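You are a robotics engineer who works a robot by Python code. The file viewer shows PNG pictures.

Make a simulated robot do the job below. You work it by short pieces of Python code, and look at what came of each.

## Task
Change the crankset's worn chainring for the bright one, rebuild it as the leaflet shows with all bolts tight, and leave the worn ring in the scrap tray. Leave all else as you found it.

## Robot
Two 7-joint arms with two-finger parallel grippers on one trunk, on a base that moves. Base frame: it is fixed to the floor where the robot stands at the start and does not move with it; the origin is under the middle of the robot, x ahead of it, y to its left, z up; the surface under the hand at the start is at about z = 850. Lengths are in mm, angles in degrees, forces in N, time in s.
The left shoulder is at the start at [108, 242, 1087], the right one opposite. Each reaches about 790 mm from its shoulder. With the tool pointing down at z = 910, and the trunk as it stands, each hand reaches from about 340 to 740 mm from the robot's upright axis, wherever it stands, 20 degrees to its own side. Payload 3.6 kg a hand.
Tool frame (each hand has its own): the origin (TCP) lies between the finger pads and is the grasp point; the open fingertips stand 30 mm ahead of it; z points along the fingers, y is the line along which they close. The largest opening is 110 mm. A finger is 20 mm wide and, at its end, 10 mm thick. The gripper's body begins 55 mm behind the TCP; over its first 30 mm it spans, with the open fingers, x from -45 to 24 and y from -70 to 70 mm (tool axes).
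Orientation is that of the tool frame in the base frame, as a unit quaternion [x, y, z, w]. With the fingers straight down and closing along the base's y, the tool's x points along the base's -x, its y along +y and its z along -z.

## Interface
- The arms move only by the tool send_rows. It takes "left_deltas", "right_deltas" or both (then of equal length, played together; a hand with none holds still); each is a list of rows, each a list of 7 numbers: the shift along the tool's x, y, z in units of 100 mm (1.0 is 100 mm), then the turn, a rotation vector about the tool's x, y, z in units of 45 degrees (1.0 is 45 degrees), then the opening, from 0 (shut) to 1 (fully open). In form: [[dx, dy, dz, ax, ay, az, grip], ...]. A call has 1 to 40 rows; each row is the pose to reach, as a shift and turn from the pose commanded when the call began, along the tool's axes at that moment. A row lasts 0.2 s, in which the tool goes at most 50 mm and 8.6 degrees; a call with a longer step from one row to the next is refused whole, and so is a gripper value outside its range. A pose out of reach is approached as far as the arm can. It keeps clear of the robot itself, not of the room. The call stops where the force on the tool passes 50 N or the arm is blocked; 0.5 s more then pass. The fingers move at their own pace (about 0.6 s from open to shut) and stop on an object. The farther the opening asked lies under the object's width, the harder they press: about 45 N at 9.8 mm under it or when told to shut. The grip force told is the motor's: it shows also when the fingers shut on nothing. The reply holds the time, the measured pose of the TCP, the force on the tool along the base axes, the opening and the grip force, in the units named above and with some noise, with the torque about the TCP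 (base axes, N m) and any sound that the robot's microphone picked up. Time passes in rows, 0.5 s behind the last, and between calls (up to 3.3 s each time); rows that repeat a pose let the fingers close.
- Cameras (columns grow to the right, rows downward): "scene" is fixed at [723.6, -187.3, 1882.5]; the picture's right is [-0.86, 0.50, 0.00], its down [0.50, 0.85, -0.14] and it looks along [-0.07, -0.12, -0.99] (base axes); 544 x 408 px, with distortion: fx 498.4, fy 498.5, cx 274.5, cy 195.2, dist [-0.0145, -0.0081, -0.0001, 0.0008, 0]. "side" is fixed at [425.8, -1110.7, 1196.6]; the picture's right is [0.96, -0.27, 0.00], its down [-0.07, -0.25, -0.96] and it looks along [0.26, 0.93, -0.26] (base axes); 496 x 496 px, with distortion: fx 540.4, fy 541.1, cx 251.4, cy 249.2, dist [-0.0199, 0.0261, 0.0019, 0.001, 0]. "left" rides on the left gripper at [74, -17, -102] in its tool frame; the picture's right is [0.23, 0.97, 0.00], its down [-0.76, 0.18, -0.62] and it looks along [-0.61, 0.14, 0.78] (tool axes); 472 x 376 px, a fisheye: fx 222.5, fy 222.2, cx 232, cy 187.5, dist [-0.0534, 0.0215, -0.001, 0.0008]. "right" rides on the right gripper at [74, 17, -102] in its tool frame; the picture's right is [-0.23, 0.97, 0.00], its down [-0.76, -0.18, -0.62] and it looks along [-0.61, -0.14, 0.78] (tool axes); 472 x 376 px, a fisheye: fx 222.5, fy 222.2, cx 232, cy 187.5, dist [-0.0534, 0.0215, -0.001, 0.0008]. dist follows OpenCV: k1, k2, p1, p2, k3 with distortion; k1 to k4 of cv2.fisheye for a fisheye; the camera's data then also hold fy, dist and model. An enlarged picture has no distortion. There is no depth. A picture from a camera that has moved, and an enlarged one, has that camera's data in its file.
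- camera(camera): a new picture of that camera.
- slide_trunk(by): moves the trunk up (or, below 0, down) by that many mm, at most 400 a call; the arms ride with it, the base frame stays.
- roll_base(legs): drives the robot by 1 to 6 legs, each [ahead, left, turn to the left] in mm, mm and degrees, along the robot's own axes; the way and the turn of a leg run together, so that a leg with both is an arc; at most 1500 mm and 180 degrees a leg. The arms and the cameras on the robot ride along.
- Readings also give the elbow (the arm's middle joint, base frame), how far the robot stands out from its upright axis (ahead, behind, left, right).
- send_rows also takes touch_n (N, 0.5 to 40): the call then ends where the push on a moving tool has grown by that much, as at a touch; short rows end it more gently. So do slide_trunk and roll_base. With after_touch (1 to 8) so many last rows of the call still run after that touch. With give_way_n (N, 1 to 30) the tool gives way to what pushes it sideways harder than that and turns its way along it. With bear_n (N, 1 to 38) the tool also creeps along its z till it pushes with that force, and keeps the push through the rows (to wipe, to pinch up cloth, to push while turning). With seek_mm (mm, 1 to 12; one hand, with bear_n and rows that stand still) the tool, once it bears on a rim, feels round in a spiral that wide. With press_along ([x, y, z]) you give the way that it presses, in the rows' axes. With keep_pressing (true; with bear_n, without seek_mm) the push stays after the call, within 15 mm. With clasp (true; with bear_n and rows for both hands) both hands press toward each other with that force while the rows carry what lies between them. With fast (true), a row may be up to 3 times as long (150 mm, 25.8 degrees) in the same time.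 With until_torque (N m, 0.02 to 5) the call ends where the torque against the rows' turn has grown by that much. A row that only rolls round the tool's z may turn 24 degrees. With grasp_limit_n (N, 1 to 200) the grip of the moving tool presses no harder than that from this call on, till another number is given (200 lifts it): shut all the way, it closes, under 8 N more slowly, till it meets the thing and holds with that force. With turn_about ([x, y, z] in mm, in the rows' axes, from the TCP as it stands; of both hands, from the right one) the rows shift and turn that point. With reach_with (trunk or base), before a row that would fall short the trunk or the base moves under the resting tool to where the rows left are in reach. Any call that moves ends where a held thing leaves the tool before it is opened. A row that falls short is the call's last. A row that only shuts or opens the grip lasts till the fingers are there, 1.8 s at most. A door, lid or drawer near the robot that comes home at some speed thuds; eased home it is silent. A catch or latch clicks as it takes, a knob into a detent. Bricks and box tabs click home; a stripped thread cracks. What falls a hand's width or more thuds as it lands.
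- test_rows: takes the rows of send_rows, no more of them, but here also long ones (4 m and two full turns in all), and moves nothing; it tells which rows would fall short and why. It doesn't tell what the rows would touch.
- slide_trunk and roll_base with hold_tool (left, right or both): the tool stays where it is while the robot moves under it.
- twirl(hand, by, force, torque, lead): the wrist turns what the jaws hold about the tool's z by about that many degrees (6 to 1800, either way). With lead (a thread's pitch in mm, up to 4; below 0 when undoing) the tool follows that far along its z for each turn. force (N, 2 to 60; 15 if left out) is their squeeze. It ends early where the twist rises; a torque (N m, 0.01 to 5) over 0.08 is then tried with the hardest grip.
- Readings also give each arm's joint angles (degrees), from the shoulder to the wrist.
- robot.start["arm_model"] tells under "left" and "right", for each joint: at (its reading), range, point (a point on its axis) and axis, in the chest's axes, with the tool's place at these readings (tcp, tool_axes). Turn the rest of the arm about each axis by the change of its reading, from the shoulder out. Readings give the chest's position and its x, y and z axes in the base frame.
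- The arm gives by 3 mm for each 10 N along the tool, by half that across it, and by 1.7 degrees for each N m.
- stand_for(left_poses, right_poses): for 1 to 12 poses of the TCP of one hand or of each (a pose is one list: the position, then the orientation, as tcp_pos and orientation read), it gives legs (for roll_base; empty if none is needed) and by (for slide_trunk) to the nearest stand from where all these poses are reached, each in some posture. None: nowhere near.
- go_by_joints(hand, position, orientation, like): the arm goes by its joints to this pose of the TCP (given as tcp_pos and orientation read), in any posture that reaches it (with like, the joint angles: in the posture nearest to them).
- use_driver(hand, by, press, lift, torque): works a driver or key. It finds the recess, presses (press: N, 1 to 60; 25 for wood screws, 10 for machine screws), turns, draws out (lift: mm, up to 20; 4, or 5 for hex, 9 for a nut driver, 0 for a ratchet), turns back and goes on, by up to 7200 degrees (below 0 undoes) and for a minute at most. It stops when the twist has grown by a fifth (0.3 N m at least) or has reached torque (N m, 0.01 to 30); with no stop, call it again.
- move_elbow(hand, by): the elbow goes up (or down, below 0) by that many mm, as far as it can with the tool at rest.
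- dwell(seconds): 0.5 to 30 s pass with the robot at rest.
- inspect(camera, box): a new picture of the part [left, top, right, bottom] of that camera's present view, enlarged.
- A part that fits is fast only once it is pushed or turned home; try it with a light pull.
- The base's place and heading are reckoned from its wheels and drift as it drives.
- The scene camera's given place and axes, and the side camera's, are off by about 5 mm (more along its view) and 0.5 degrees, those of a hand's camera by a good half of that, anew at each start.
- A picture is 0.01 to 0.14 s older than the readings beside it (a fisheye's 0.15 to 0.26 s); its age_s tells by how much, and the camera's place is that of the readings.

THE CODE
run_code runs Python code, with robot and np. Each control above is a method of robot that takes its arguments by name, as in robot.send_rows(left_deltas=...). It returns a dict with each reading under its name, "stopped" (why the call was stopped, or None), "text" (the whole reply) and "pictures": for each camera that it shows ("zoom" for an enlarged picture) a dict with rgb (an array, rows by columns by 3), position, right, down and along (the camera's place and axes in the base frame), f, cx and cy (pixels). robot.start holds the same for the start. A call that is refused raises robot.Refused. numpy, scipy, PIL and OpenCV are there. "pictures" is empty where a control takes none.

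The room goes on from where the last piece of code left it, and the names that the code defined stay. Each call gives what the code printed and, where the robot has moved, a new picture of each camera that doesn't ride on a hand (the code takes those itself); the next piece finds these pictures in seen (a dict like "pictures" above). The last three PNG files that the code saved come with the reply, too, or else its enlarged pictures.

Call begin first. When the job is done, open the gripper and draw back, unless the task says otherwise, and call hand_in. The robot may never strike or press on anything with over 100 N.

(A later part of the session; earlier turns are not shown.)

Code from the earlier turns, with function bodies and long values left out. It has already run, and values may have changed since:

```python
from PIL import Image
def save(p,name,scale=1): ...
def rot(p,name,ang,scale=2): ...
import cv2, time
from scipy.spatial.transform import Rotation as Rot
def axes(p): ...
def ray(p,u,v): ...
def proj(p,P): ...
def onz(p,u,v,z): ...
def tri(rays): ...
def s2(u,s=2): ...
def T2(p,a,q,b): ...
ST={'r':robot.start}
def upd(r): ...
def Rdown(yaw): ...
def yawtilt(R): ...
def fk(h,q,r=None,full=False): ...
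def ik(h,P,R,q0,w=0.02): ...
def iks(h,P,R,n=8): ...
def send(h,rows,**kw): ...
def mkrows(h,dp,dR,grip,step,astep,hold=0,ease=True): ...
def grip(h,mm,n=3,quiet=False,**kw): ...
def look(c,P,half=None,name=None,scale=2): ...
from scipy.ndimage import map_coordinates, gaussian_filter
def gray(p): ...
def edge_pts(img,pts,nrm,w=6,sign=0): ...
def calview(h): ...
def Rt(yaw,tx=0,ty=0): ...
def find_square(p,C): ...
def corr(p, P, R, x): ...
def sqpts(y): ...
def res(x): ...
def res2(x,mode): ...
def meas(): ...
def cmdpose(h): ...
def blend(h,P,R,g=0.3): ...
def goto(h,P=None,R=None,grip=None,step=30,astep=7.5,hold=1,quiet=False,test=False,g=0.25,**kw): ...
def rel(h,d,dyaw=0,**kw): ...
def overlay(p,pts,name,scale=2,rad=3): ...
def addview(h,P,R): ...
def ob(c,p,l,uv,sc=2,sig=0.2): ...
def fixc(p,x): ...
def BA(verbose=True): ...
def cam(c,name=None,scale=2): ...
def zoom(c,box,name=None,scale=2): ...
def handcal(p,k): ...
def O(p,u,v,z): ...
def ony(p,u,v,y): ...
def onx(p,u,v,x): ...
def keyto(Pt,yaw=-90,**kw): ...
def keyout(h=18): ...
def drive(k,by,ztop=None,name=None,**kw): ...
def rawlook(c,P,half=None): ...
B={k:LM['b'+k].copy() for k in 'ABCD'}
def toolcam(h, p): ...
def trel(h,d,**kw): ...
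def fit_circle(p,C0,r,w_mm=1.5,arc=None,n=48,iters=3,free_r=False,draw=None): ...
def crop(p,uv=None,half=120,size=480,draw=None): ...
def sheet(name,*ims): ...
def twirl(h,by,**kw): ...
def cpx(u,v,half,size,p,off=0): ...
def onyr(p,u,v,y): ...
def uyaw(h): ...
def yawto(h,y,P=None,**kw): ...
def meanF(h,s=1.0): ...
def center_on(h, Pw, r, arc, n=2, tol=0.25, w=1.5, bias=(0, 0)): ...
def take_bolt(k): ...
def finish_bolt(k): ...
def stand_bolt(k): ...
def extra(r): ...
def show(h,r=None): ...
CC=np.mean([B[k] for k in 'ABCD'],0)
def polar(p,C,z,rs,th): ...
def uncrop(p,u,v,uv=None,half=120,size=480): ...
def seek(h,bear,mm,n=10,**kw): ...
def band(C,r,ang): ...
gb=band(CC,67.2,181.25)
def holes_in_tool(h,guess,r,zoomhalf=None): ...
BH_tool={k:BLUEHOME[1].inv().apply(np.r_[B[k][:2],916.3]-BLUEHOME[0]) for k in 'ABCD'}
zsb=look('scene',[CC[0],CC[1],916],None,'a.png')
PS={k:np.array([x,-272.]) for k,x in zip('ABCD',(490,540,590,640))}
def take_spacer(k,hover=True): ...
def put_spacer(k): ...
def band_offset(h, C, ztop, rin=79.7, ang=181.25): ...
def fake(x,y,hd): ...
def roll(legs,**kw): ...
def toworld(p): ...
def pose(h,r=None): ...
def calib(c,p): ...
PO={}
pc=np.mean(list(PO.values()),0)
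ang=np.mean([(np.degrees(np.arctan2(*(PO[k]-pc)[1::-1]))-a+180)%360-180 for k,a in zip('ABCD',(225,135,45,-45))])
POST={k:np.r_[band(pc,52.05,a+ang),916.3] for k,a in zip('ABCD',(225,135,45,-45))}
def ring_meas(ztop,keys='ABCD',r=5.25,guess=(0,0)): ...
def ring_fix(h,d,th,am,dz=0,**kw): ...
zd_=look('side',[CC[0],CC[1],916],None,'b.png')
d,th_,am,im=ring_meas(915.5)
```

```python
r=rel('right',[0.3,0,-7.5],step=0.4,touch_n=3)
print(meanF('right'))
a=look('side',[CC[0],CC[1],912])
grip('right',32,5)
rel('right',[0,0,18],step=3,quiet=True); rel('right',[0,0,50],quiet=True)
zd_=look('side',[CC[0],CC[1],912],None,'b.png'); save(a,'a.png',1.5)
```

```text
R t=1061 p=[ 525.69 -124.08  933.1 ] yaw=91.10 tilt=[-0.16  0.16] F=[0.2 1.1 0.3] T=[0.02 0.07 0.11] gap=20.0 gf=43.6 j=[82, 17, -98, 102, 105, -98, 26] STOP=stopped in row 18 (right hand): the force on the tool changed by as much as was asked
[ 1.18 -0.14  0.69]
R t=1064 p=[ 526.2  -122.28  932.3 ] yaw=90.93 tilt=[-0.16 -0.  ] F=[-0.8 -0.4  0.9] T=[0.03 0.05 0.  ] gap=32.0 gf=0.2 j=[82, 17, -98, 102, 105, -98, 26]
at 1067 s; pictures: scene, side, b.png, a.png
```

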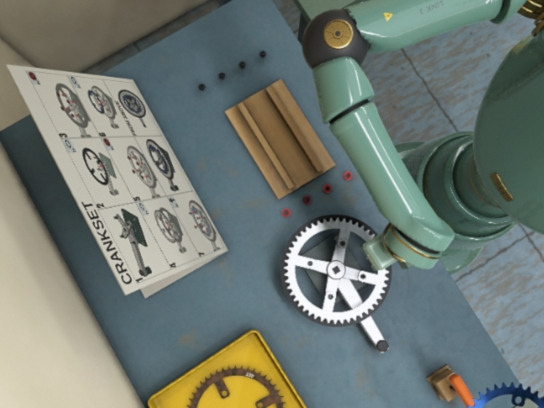

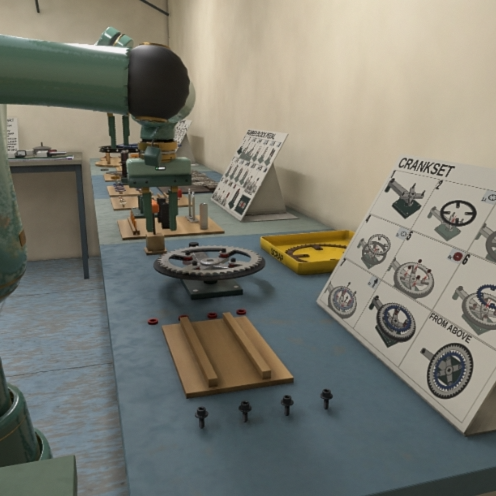

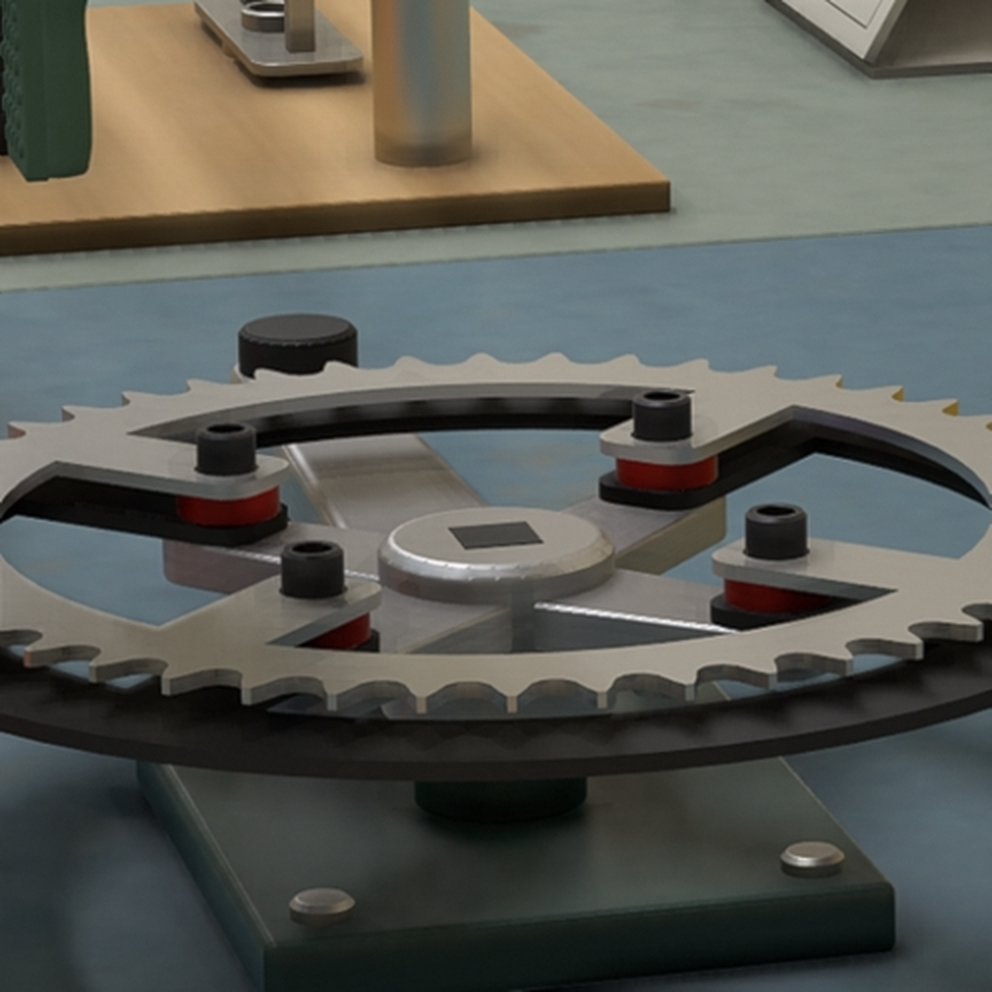

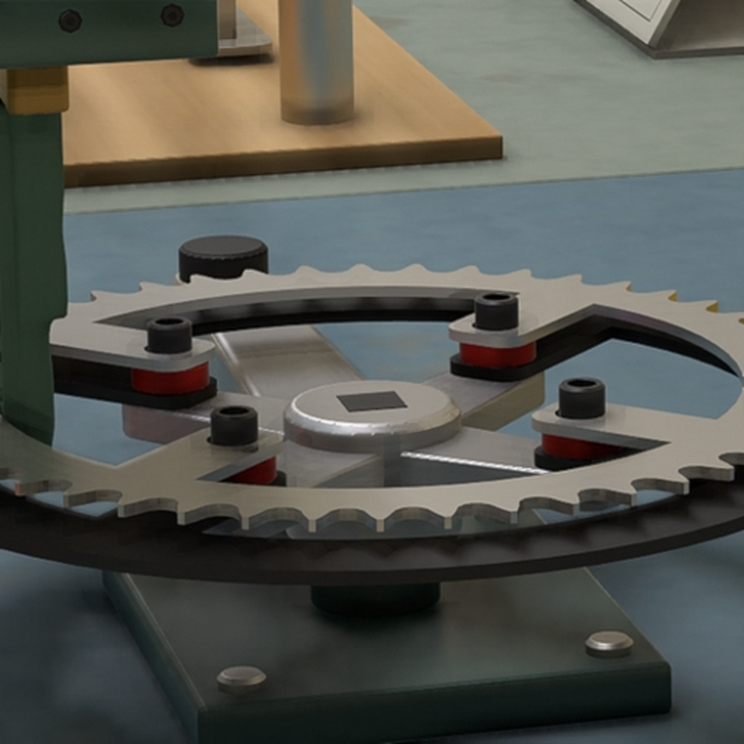

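```python
goto('right',[450,-150,1080],90,quiet=True)
p=look('scene',[565,-272,852],60); SP={}; dr=[]
for k in 'ABCD':
    c=np.r_[PS[k],854.7]; 
    uv=proj(p,c); im=p['rgb'].astype(float); m=(im[...,0]-im[...,2]>35); yy,xx=np.nonzero(m); s=np.hypot(xx-uv[0],yy-uv[1])<30
    c=onz(p,xx[s].mean(),yy[s].mean(),854); c[2]=854.7
    c,rr,e=fit_circle(p,c,8.4,1.0,draw=dr); SP[k]=c; print(k,c,round(e,2))
def pick_spacer(k):
    goto('right',[*SP[k][:2],975],90,grip=28/110,quiet=True)
    goto('right',[*SP[k][:2],905],90,step=15,hold=2,quiet=True)
    goto('right',[*SP[k][:2],889],90,step=5,hold=2,quiet=True)
    im,d=center_on('right',SP[k],8.4,[(100,260)],n=1,tol=0.5)
    r=rel('right',[0,0,-11],step=0.8,touch_n=2.5,hold=0)
    rel('right',[0,0,0.7],quiet=True)
    grip('right',0,6,grasp_limit_n=15)
    rel('right',[0,0,12],step=3,quiet=True); rel('right',[0,0,80],quiet=True)
    return im
def held_circle(h,c0,r,arc,w=1.5):
    P,R=cmdpose(h); bt=toolcam(h,look(h,P+R.apply(c0))); dr=[]; c,rr,e=fit_circle(bt,c0,r,w,arc=arc,draw=dr); return c,e,crop(bt,proj(bt,c),draw=dr)
im=pick_spacer('D')
goto('right',[*POST['D'][:2],975],90,quiet=True,hold=2)
c,e,im2=held_circle('right',[0,0,25.8],5.6,None); print(c,e,ST['r']['right_finger_gap'])
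a=look('side',POST['D']+[0,0,10]); sheet('a.png',im,im2,crop(a,half=100))
```

```text
A [ 490.71 -273.82  854.7 ] 0.04
B [ 541.38 -272.15  854.7 ] 0.03
C [ 590.13 -273.09  854.7 ] 0.02
D [ 641.24 -271.22  854.7 ] 0.02
   offset [-0.17  1.49] res 0.02
   offset [ 0.65 -0.19] res 0.03
R t=1079 p=[ 639.78 -271.88  879.3 ] yaw=89.96 tilt=[-0.08 -0.24] F=[-1.5 -0.4  0.9] T=[0.02 0.06 0.04] gap=28.1 gf=0.0 j=[74, 30, -90, 81, 100, -92, -9] STOP=stopped in row 14 (right hand): the force on the tool changed by as much as was asked
R t=1081 p=[ 641.38 -273.09  880.7 ] yaw=90.29 tilt=[0.32 0.32] F=[-0.2  0.4  0.3] T=[ 0.02  0.03 -0.03] gap=16.2 gf=13.3 j=[74, 31, -90, 82, 100, -91, -10]
[-0.25  0.15 25.8 ] 0.03148844595781796 16.2
at 1086 s; pictures: scene, side, a.png
```

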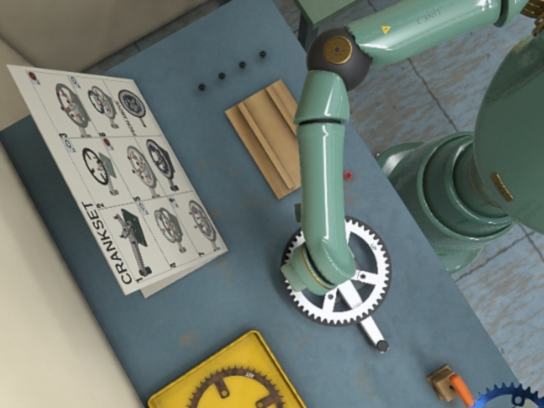

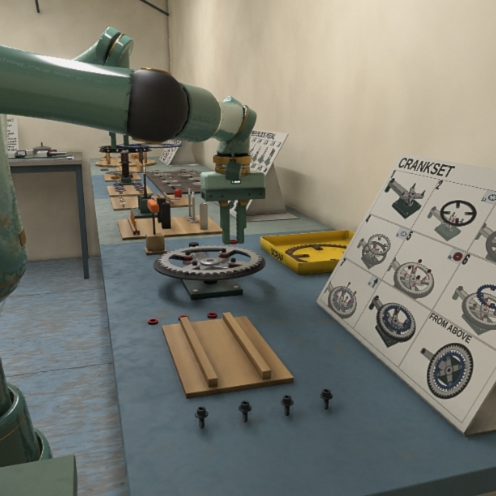

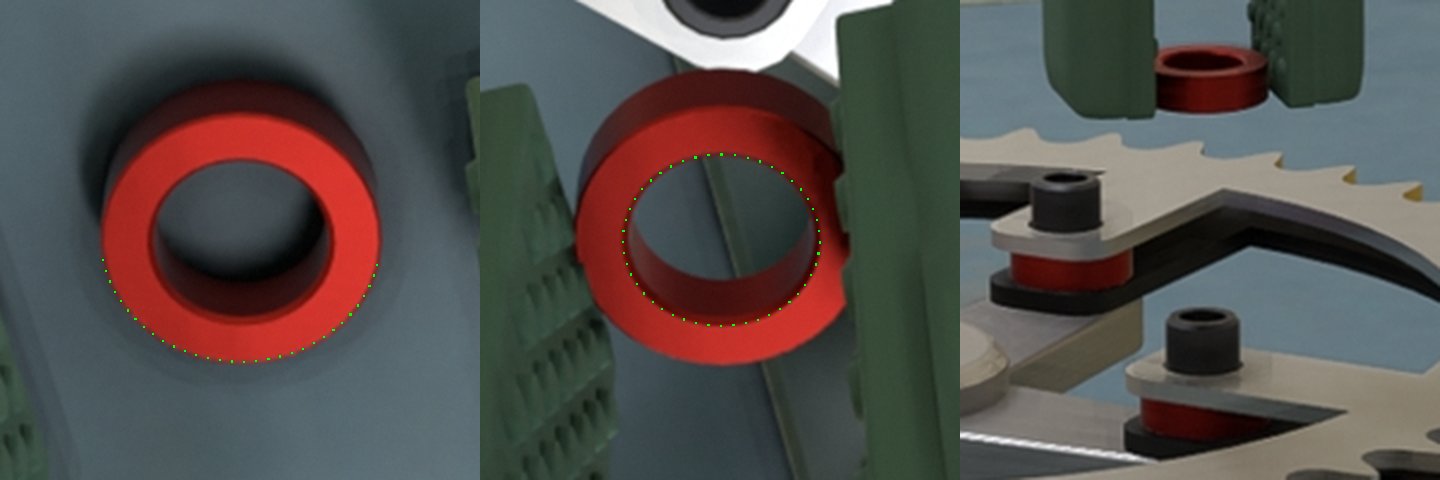

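```python
def post_in_tool(k,h='right'):
    P,R=cmdpose(h); bt=toolcam(h,look(h,POST[k])); g=R.inv().apply(POST[k]-P); best=None
    img=gaussian_filter(gray(bt),0.8); th=np.linspace(0,2*np.pi,40,endpoint=False); U=np.c_[np.cos(th),np.sin(th),0*th]
    def samp(c,r): uv=proj(bt,c+r*U); return map_coordinates(img,[uv[:,1],uv[:,0]],order=1)
    for dx in np.arange(-3,3.01,0.25):
        for dy in np.arange(-3,3.01,0.25):
            c=g+[dx,dy,0]; o,i=samp(c,3.6),samp(c,2.75); s=np.mean(np.clip(np.log((o+8)/(i+8)),-0.5,0.5))
            if best is None or s>best[0]: best=(s,c)
    dr=[]; c,rr,e=fit_circle(bt,best[1],3.2,0.4,draw=dr); return c,best[0],crop(bt,proj(bt,c),half=80,draw=dr)
def place_spacer(k,cs):
    c,s,im=post_in_tool(k); d=c[:2]-cs[:2]; print('post',c,'score',round(s,2),'d',d)
    if np.abs(d).max()>3 or s<0.1: return im,False
    trel('right',[d[0],d[1],15],step=5,quiet=True,hold=0); rel('right',[0,0,949-cmdpose('right')[0][2]],step=2.5,quiet=True,hold=2)
    a=look('side',POST[k])
    r=rel('right',[0,0,-10.5],step=0.5,touch_n=2.5,hold=0)
    a2=look('side',POST[k]); ok=pose('right')[0][2]<942.5
    return np.hstack([im,crop(a,half=70),crop(a2,half=70)]),ok
im,ok=place_spacer('D',c); Image.fromarray(im).save('a.png'); print(ok)
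```

```text
post [ 0.51  0.75 59.05] score 0.5 d [0.76 0.6 ]
R t=1095 p=[ 653.77 -159.23  940.3 ] yaw=90.29 tilt=[0.32 0.32] F=[ 0.4 -0.6  2.5] T=[0.   0.01 0.03] gap=16.2 gf=12.8 j=[81, 14, -90, 73, 108, -99, 0] STOP=stopped in row 23 (right hand): the force on the tool changed by as much as was asked
True
at 1095 s; pictures: scene, side, a.png
```

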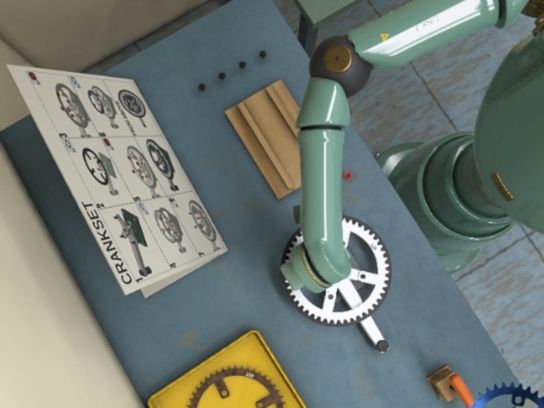

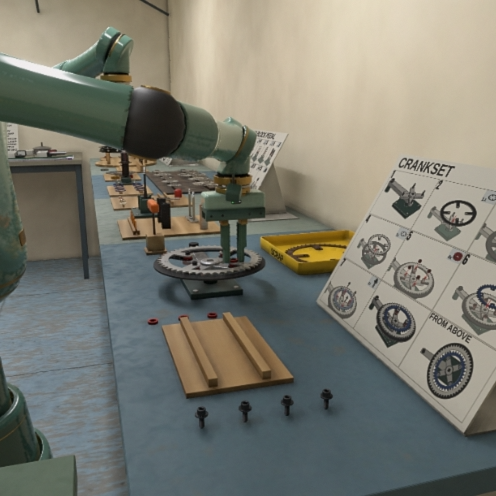

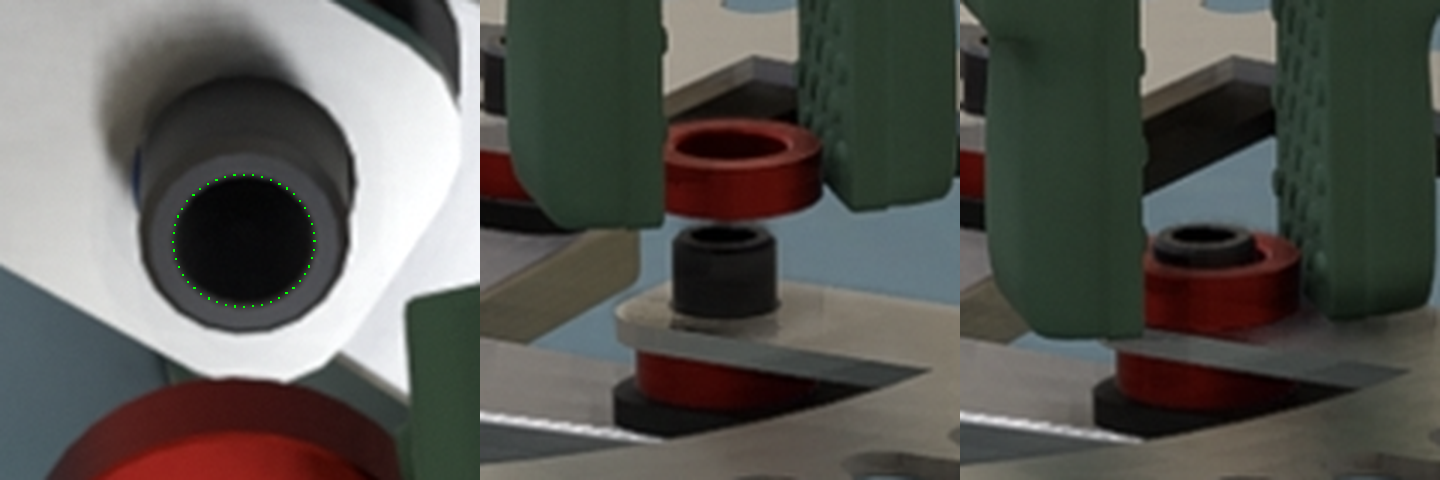

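```python
def let_go_spacer():
    rel('right',[0,0,0.4],quiet=True); grip('right',26,4,quiet=True); rel('right',[0,0,12],step=4,quiet=True); rel('right',[0,0,30],quiet=True)
let_go_spacer()
rows=[]
for k in 'CBA':
    im=pick_spacer(k)
    if not 14<ST['r']['right_finger_gap']<18: print('no spacer'); break
    goto('right',[*POST[k][:2],975],90,quiet=True,hold=2)
    c,e,im2=held_circle('right',[0,0,25.8],5.6,None); print(k,c,round(e,2))
    im3,ok=place_spacer(k,c); rows.append(cv2.resize(np.hstack([im2,im3]),(1200,300)))
    if not ok: print('not seated',k); break
    let_go_spacer()
Image.fromarray(np.vstack(rows)).save('a.png')
```

```text
offset [0.62 1.42] res 0.03
   offset [0.28 0.22] res 0.02
R t=1109 p=[ 588.97 -274.3   880.1 ] yaw=89.72 tilt=[-0.24  0.08] F=[-0.6 -0.2  1. ] T=[-0.07  0.04 -0.03] gap=28.1 gf=0.1 j=[73, 37, -91, 96, 98, -92, -1] STOP=stopped in row 16 (right hand): the force on the tool changed by as much as was asked
R t=1112 p=[ 589.37 -274.3   880.6 ] yaw=89.96 tilt=[-0.08 -0.24] F=[-0.6 -1.   1.8] T=[-0.01  0.    0.03] gap=16.1 gf=12.6 j=[73, 37, -91, 96, 97, -92, 0]
C [-1.21  0.22 25.8 ] 0.06
post [ 0.22 -0.97 58.73] score 0.5 d [ 1.43 -1.2 ]
R t=1122 p=[652.93 -85.23 949.  ] yaw=89.96 tilt=[-0.08 -0.24] F=[-0.2 -0.2  0.4] T=[0.02 0.02 0.  ] gap=16.1 gf=12.0 j=[82, 1, -90, 62, 109, -101, 2] STOP=stopped in row 5 (right hand): the force on the tool changed by as much as was asked
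not seated C
at 1122 s; pictures: scene, side, a.png
```

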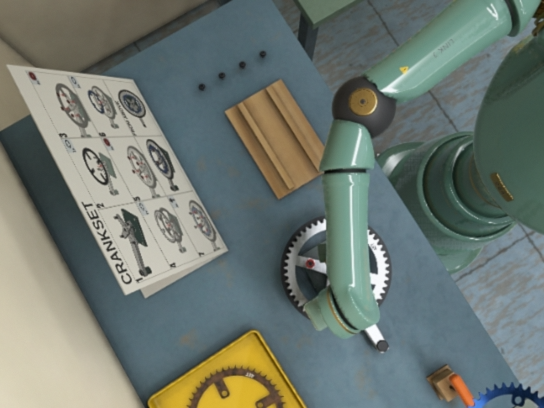

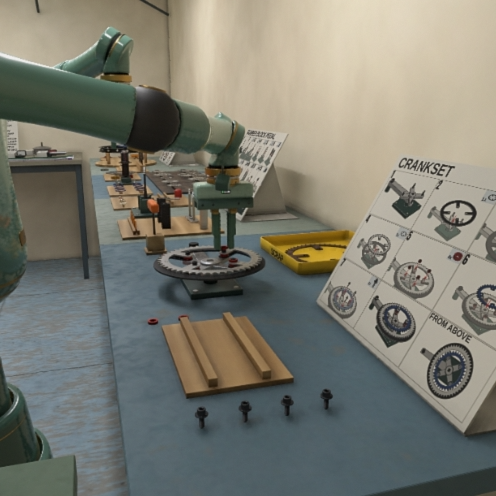

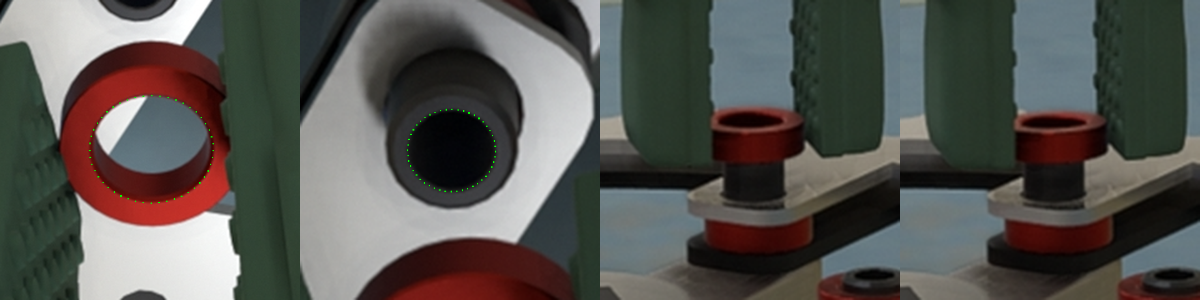

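```python
b=look('right',POST['C']); a=look('side',POST['C'])
rel('right',[-0.9,0,1.0],quiet=True)
r=rel('right',[0,0,-11],step=0.5,touch_n=2.5,hold=0)
a2=look('side',POST['C']); b2=look('right',POST['C'])
sheet('a.png',crop(b,size=360),crop(a,half=70,size=360),crop(b2,size=360),crop(a2,half=70,size=360))
```

```text
R t=1126 p=[651.83 -86.62 943.5 ] yaw=89.88 tilt=[ 0.16 -0.32] F=[ 1.2 -3.1 -0.2] T=[-0.05 -0.04 -0.03] gap=16.1 gf=12.1 j=[82, 1, -90, 62, 108, -100, 2] STOP=stopped in row 13 (right hand): the force on the tool changed by as much as was asked
at 1126 s; pictures: scene, side, a.png
```

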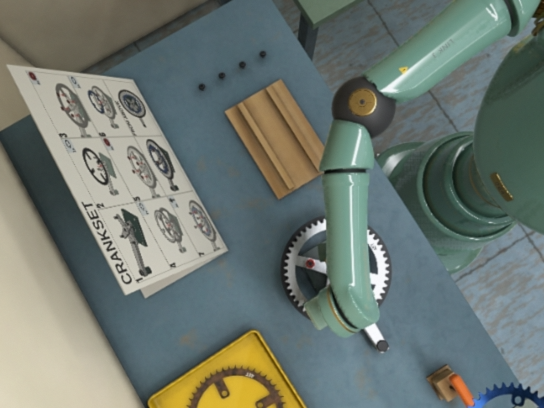

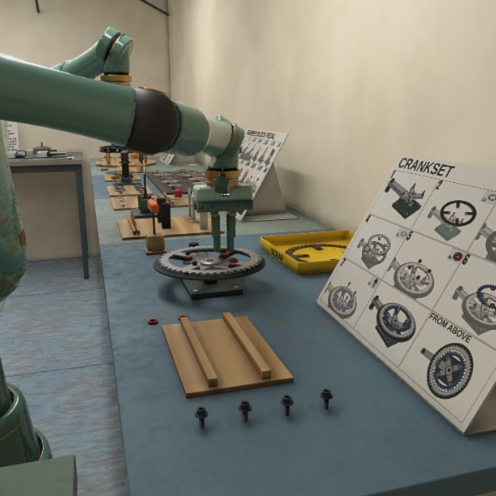

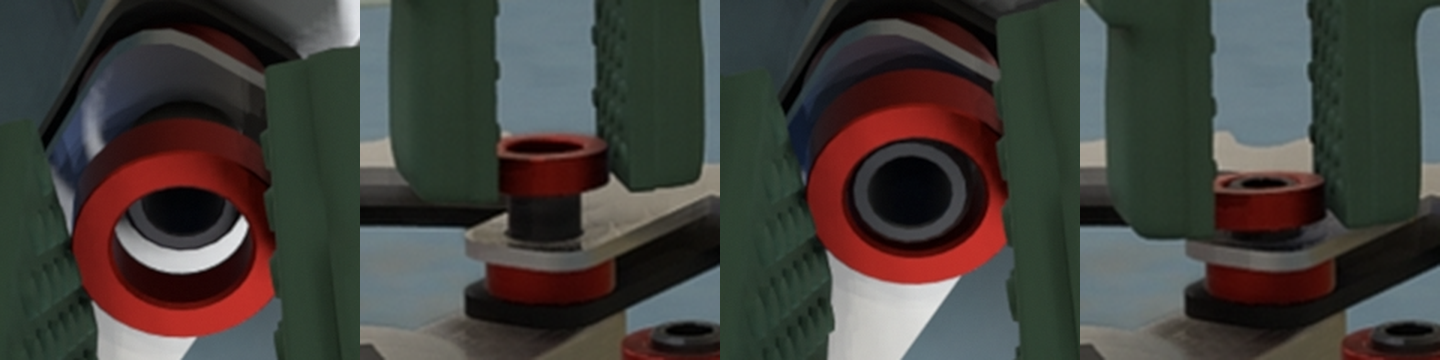

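```python
def seat(zok=941.6):
    for i in range(3):
        if pose('right')[0][2]<zok: return True
        F=meanF('right',0.6)
        if pose('right')[0][2]>945.5:
            seek('right',4,2)
        else:
            rel('right',[np.clip(F[0]*0.2,-.6,.6),np.clip(F[1]*0.2,-.6,.6),0],quiet=True)
            rel('right',[0,0,938.8-cmdpose('right')[0][2]],step=0.5,touch_n=3.5,hold=0)
    return pose('right')[0][2]<zok+0.6
print(seat()); a=look('side',POST['C'])
let_go_spacer()
rows=[]
for k in 'BA':
    im=pick_spacer(k)
    if not 14<ST['r']['right_finger_gap']<18: print('no spacer'); break
    goto('right',[*POST[k][:2],975],90,quiet=True,hold=2)
    c,e,im2=held_circle('right',[0,0,25.8],5.6,None); print(k,c,round(e,2))
    im3,ok=place_spacer(k,c); rows.append(cv2.resize(np.hstack([im2,im3]),(1200,300)) if im3.shape[1]>1000 else np.zeros((300,1200,3),np.uint8))
    if not ok and (pose('right')[0][2]>955 or not seat()): print('not seated',k); break
    let_go_spacer()
Image.fromarray(np.vstack(rows)).save('a.png')
zd_=look('side',[CC[0],CC[1],912],None,'b.png')
```

```text
R t=1129 p=[651.63 -86.32 940.7 ] yaw=89.96 tilt=[ 0.16 -0.16] F=[-0.8 -0.2  2. ] T=[-0.05  0.03 -0.01] gap=15.9 gf=12.9 j=[81, 1, -90, 61, 108, -100, 2] STOP=stopped in row 9 (right hand): the force on the tool changed by as much as was asked
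True
   offset [0.49 2.89] res 0.02
   offset [ 1.55 -1.43] res 0.08
R t=1144 p=[ 541.38 -272.34  879.1 ] yaw=90.12 tilt=[0.   0.32] F=[ 0.4 -1.   1.1] T=[-0.02  0.    0.  ] gap=27.9 gf=0.0 j=[71, 41, -93, 107, 94, -92, 7] STOP=stopped in row 16 (right hand): the force on the tool changed by as much as was asked
R t=1147 p=[ 538.98 -273.03  880.5 ] yaw=90.12 tilt=[-0.08  0.24] F=[0.  0.1 0. ] T=[-0.01 -0.02  0.01] gap=16.2 gf=11.6 j=[71, 41, -93, 108, 94, -93, 8]
B [-1.06  0.22 25.8 ] 0.07
post [ 1.63 -1.74 58.95] score 0.5 d [ 2.69 -1.96]
R t=1159 p=[579.32 -89.67 944.  ] yaw=90.12 tilt=[-0.08 -0.24] F=[-0.2  2.  -0.7] T=[0.02 0.04 0.01] gap=15.3 gf=12.3 j=[82, 8, -94, 85, 108, -100, 18] STOP=stopped in row 14 (right hand): the force on the tool changed by as much as was asked
R t=1162 p=[580.62 -88.97 941.7 ] yaw=90.12 tilt=[-0.   -0.49] F=[-2.5 -0.1  1.5] T=[0.03 0.06 0.  ] gap=15.3 gf=12.7 j=[82, 8, -94, 84, 108, -100, 18] STOP=stopped in row 9 (right hand): the force on the tool changed by as much as was asked
R t=1165 p=[580.52 -89.17 941.7 ] yaw=90.12 tilt=[ 0.08 -0.24] F=[-0.3  0.7  1. ] T=[0.01 0.   0.03] gap=15.3 gf=12.4 j=[82, 8, -94, 84, 108, -100, 18] STOP=stopped in row 5 (right hand): the force on the tool changed by as much as was asked
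R t=1168 p=[578.32 -88.66 942.  ] yaw=90.12 tilt=[-0.08 -0.24] F=[ 0.1 -1.   2.4] T=[ 0.    0.02 -0.01] gap=15.3 gf=13.0 j=[82, 8, -94, 84, 108, -100, 18] STOP=stopped in row 7 (right hand): the force on the tool changed by as much as was asked
   offset [-0.88  1.29] res 0.02
   offset [-0.03 -0.09] res 0.02
R t=1182 p=[ 489.28 -271.25  881.4 ] yaw=90.12 tilt=[-0.   -0.16] F=[-0.8  0.5  2.1] T=[0.04 0.02 0.02] gap=28.2 gf=0.2 j=[72, 44, -99, 118, 90, -92, 16] STOP=stopped in row 15 (right hand): the force on the tool changed by as much as was asked
R t=1185 p=[ 489.57 -273.56  880.2 ] yaw=90.12 tilt=[-0.   -0.16] F=[-0.6 -0.4  0.7] T=[0.04 0.01 0.02] gap=16.0 gf=13.7 j=[73, 44, -99, 118, 90, -92, 16]
A [ 0.44  0.2  25.8 ] 0.04
post [-2.45  0.76 59.25] score 0.5 d [-2.9   0.57]
R t=1197 p=[ 580.87 -159.67  941.2 ] yaw=89.56 tilt=[0.08 0.08] F=[-1.5 -1.   1. ] T=[-0.03  0.   -0.02] gap=16.0 gf=12.8 j=[83, 21, -95, 94, 107, -98, 15] STOP=stopped in row 19 (right hand): the force on the tool changed by as much as was asked
at 1201 s; pictures: scene, side, a.png, b.png
```

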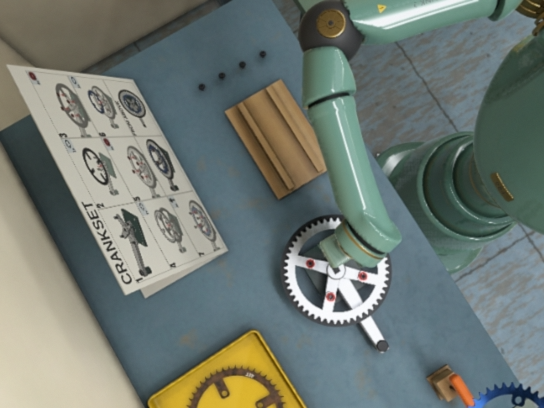

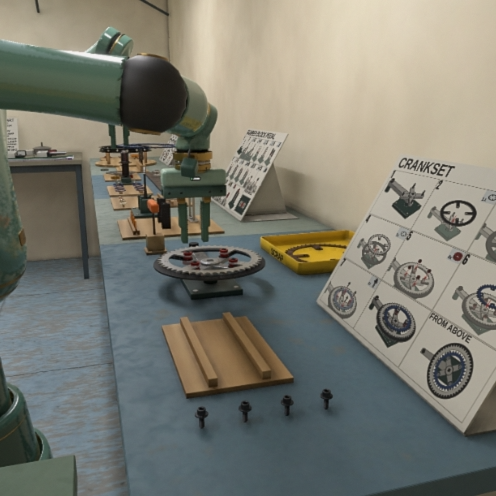

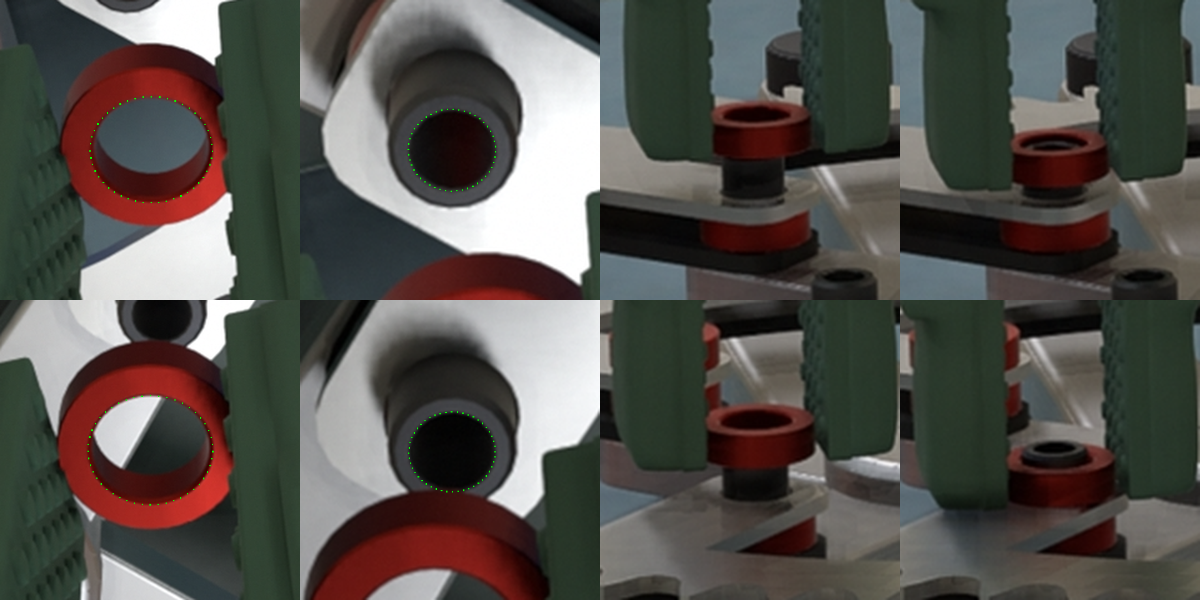

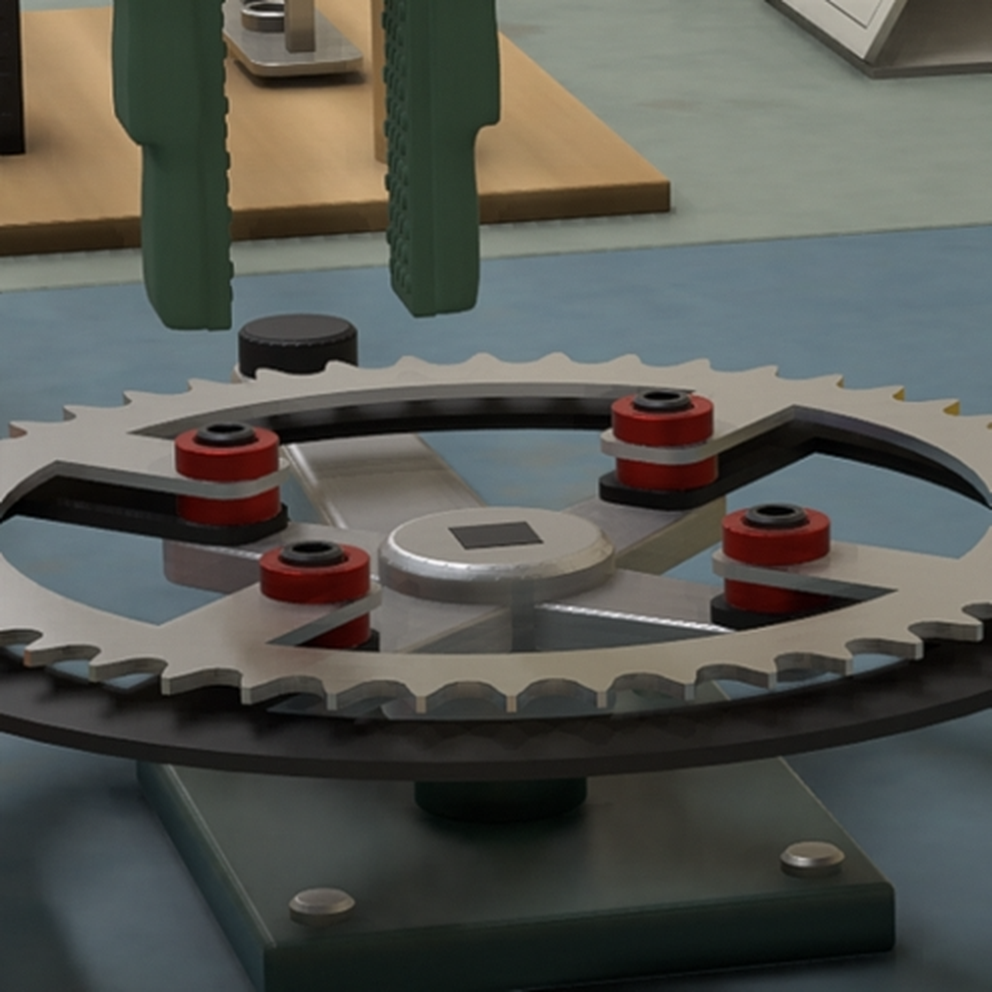

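```python
goto('right',[520,-300,1060],90,quiet=True); goto('right',[500,-450,1200],90,quiet=True)
hb1,ims=holes_in_tool('left',[BH_tool[k] for k in 'BCD'],5.25); print(hb1)
goto('left',[520,0,1080],-88.8,step=20,quiet=True)
goto('left',[*gb,1000],-88.8,step=20,quiet=True)
goto('left',[*gb,958],-88.8,step=8,quiet=True,hold=2)
goto('left',[*gb,947],-88.8,step=3,hold=2)
zs_=look('scene',[CC[0],CC[1],916],None,'a.png'); zd_=look('side',[CC[0],CC[1],916],None,'b.png')
```

```text
[[ 37.15  30.16  23.88   4.78   0.11]
 [ 37.43 103.36  23.85   5.18   0.02]
 [-35.55 103.49  23.88   5.14   0.04]]
L t=1214 p=[ 550.3  -122.87  947.4 ] yaw=-88.90 tilt=[ 0.   -0.16] F=[ 0.2 -0.4 -0.6] T=[0.03 0.07 0.02] gap=16.7 gf=44.4 j=[69, 8, -78, 91, 104, -120, 30]
at 1214 s; pictures: scene, side, a.png, b.png
```

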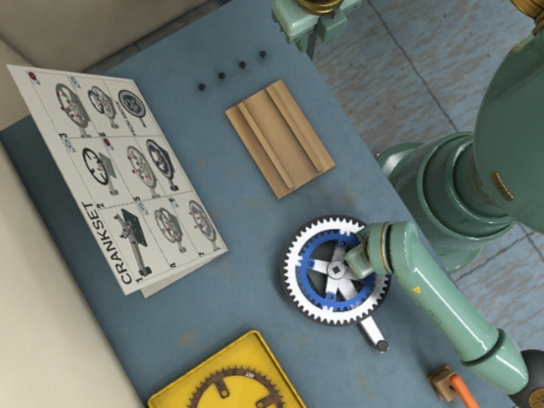

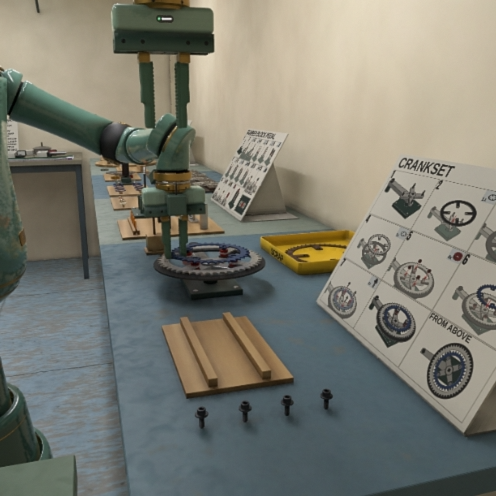

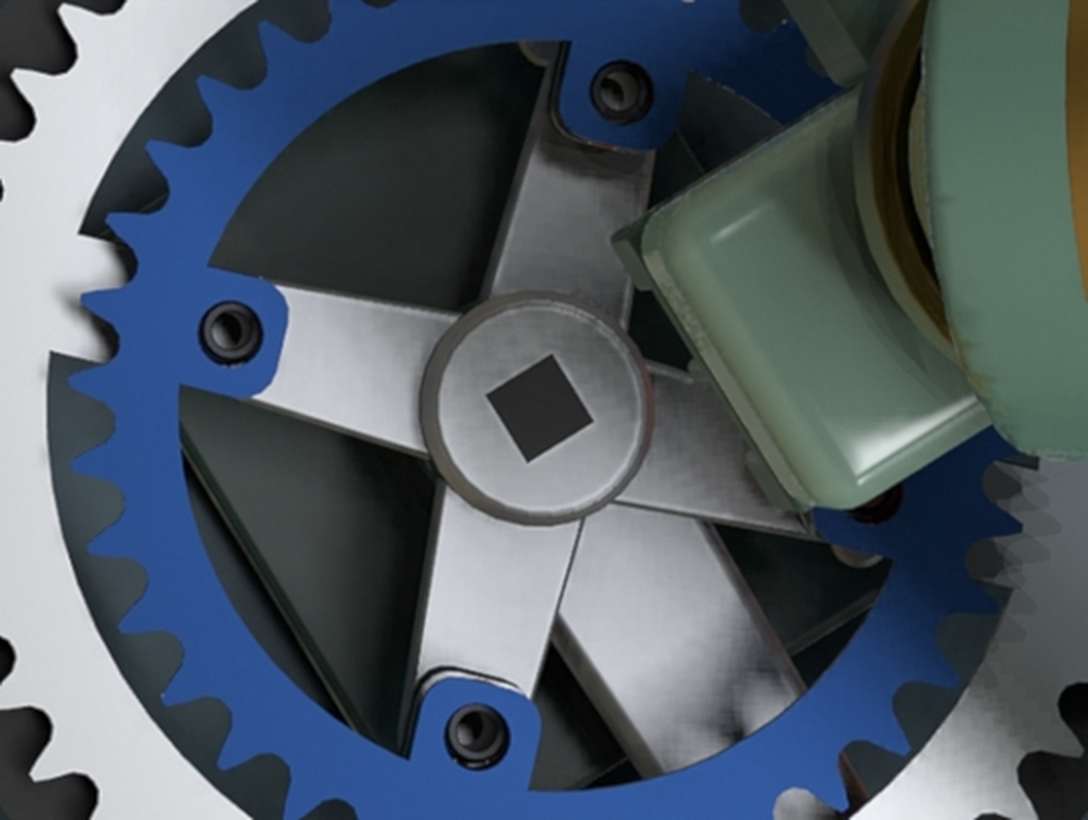

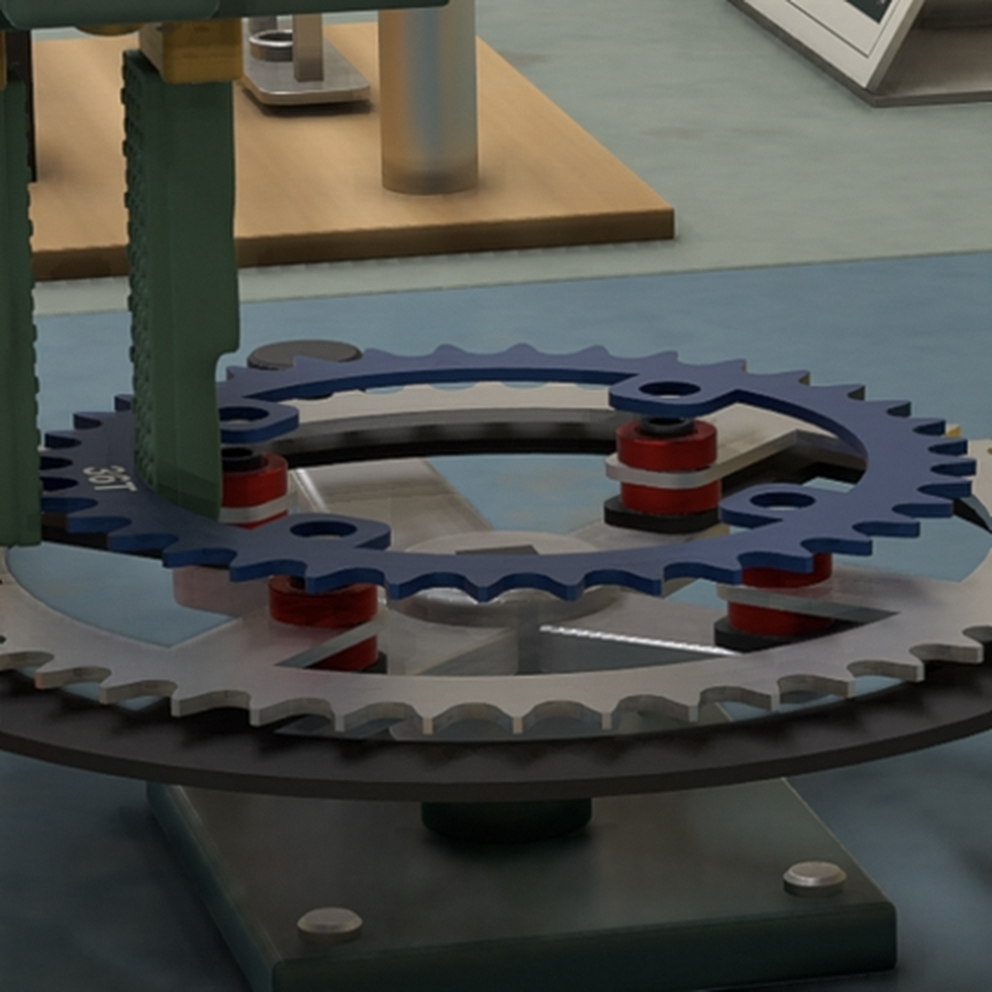

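```python
zz={k:ony(zd_,*uv,POST[k][1])[2] for k,uv in dict(A=(324,528),B=(236,414),C=(668,388),D=(783,500)).items()}; print(zz)
d,th_,am,im=ring_meas(zz,'ACD')
tilt=np.degrees(((zz['A']+zz['B'])-(zz['C']+zz['D']))/2/73.6); print('tilt',tilt)
P,R=cmdpose('left'); Ry=Rot.from_euler('y',-tilt*0.9,degrees=True); c=np.array([580,-123,zz['A']])
goto('left',Ry.apply(P-c)+c,Ry*R,g=0,quiet=True)
ring_fix('left',d,th_,am,-2.8,step=1,hold=2)
d,th_,am,im2=ring_meas(920.4,'ACD'); Image.fromarray(np.vstack([im,im2])).save('a.png')
zd_=look('side',[CC[0],CC[1],916],None,'b.png')
```

```text
{'A': np.float64(923.2893363168805), 'B': np.float64(923.136849190895), 'C': np.float64(922.0679225792876), 'D': np.float64(921.8856561678496)}
   need {'A': [-0.81, -0.13], 'C': [-0.81, -0.21], 'D': [-0.72, -0.07]} mean [-0.78 -0.14] dyaw 0.02
tilt 0.9624316017668686
L t=1216 p=[ 549.29 -124.36  944.  ] yaw=-88.90 tilt=[0.57 0.09] F=[ 0.3 -0.3 -0.4] T=[0.   0.01 0.04] gap=16.7 gf=44.6 j=[68, 8, -79, 91, 103, -120, 30]
   need {'A': [-0.39, 0.42], 'C': [-0.46, 0.38], 'D': [-0.45, 0.4]} mean [-0.43  0.4 ] dyaw 0.01
at 1216 s; pictures: scene, side, a.png, b.png
```

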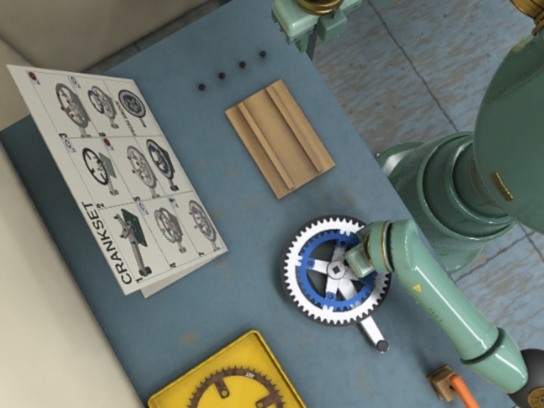

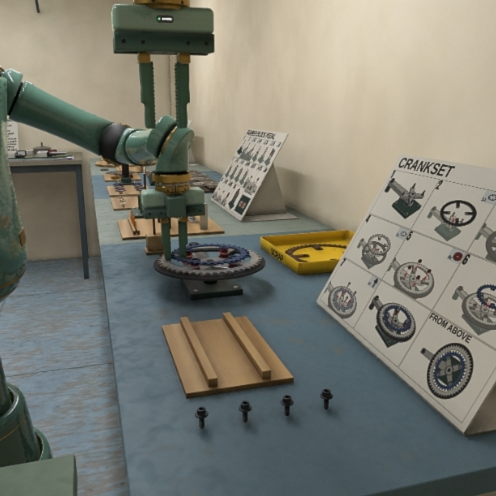

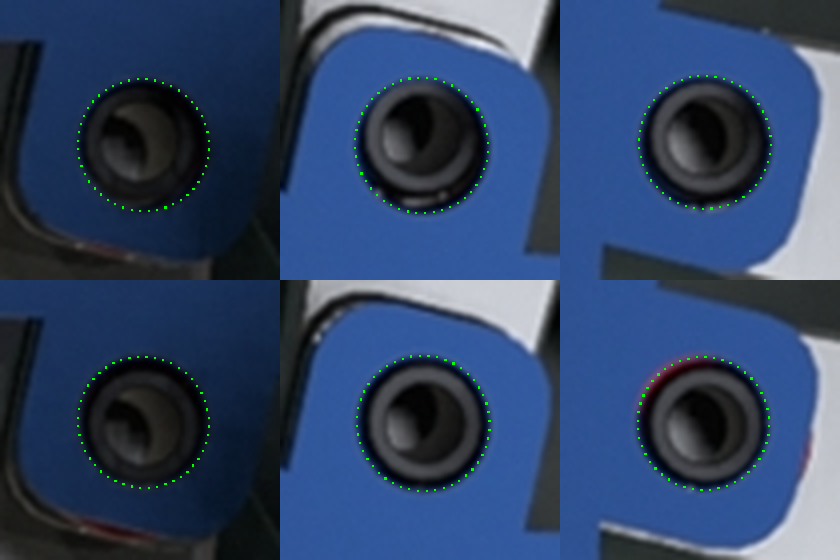

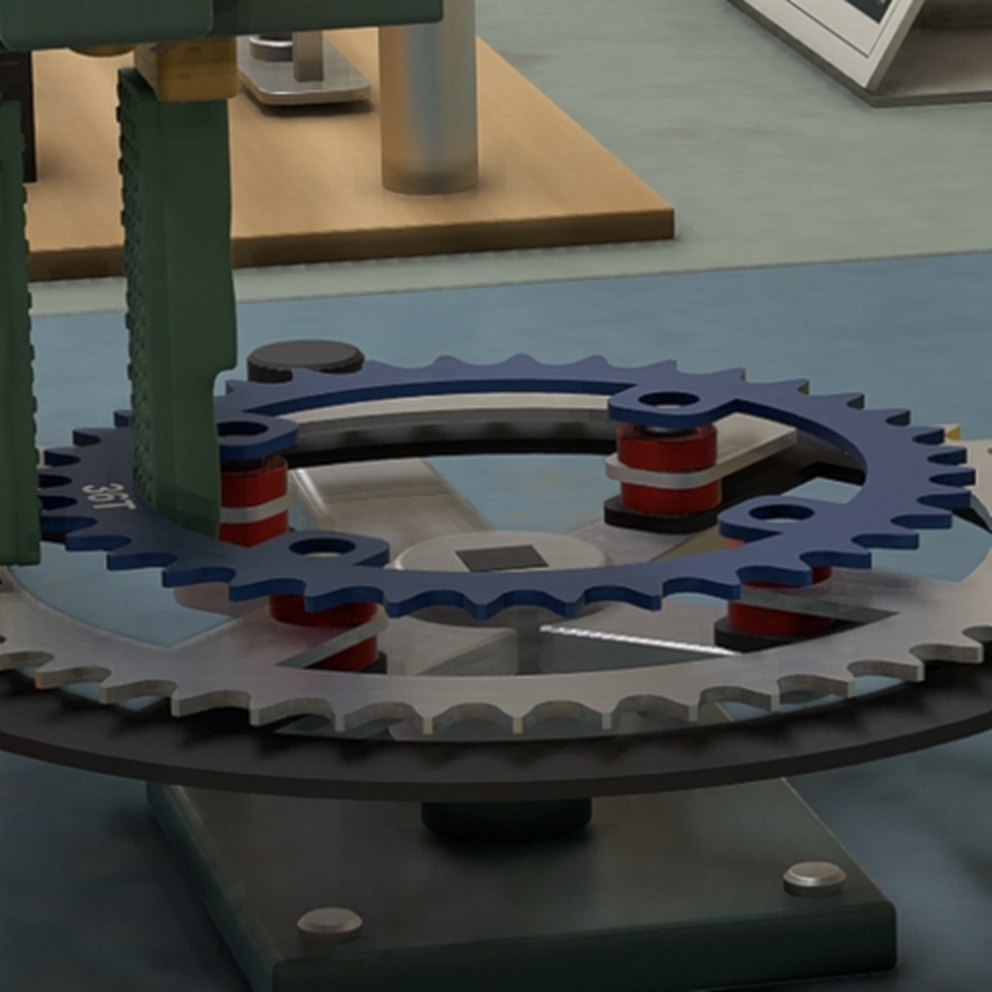

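```python
ring_fix('left',d*0.6,0,am,-0.6,step=0.5,hold=1,quiet=True)
d,th_,am,im=ring_meas(919.8,'ACD')
r=rel('left',[0,0,-5],step=0.3,touch_n=2.5)
print(meanF('left'))
d,th_,am,im2=ring_meas(917,'ACD'); Image.fromarray(np.vstack([im,im2])).save('a.png')
zd_=look('side',[CC[0],CC[1],916],None,'b.png')
```

```text
need {'A': [0.32, -0.04], 'C': [0.23, -0.1], 'D': [0.24, -0.02]} mean [ 0.27 -0.05] dyaw 0.01
L t=1220 p=[ 549.1  -123.56  940.6 ] yaw=-88.90 tilt=[0.57 0.09] F=[ 0.9 -0.2 -0.1] T=[-0.03  0.   -0.02] gap=16.7 gf=44.4 j=[68, 8, -79, 91, 103, -119, 30] STOP=stopped in row 15 (left hand): the force on the tool changed by as much as was asked
[-0.15  0.25  0.71]
   need {'A': [0.22, 0.2], 'C': [0.11, 0.03], 'D': [0.13, 0.17]} mean [0.15 0.13] dyaw -0.01
at 1222 s; pictures: scene, side, a.png, b.png
```

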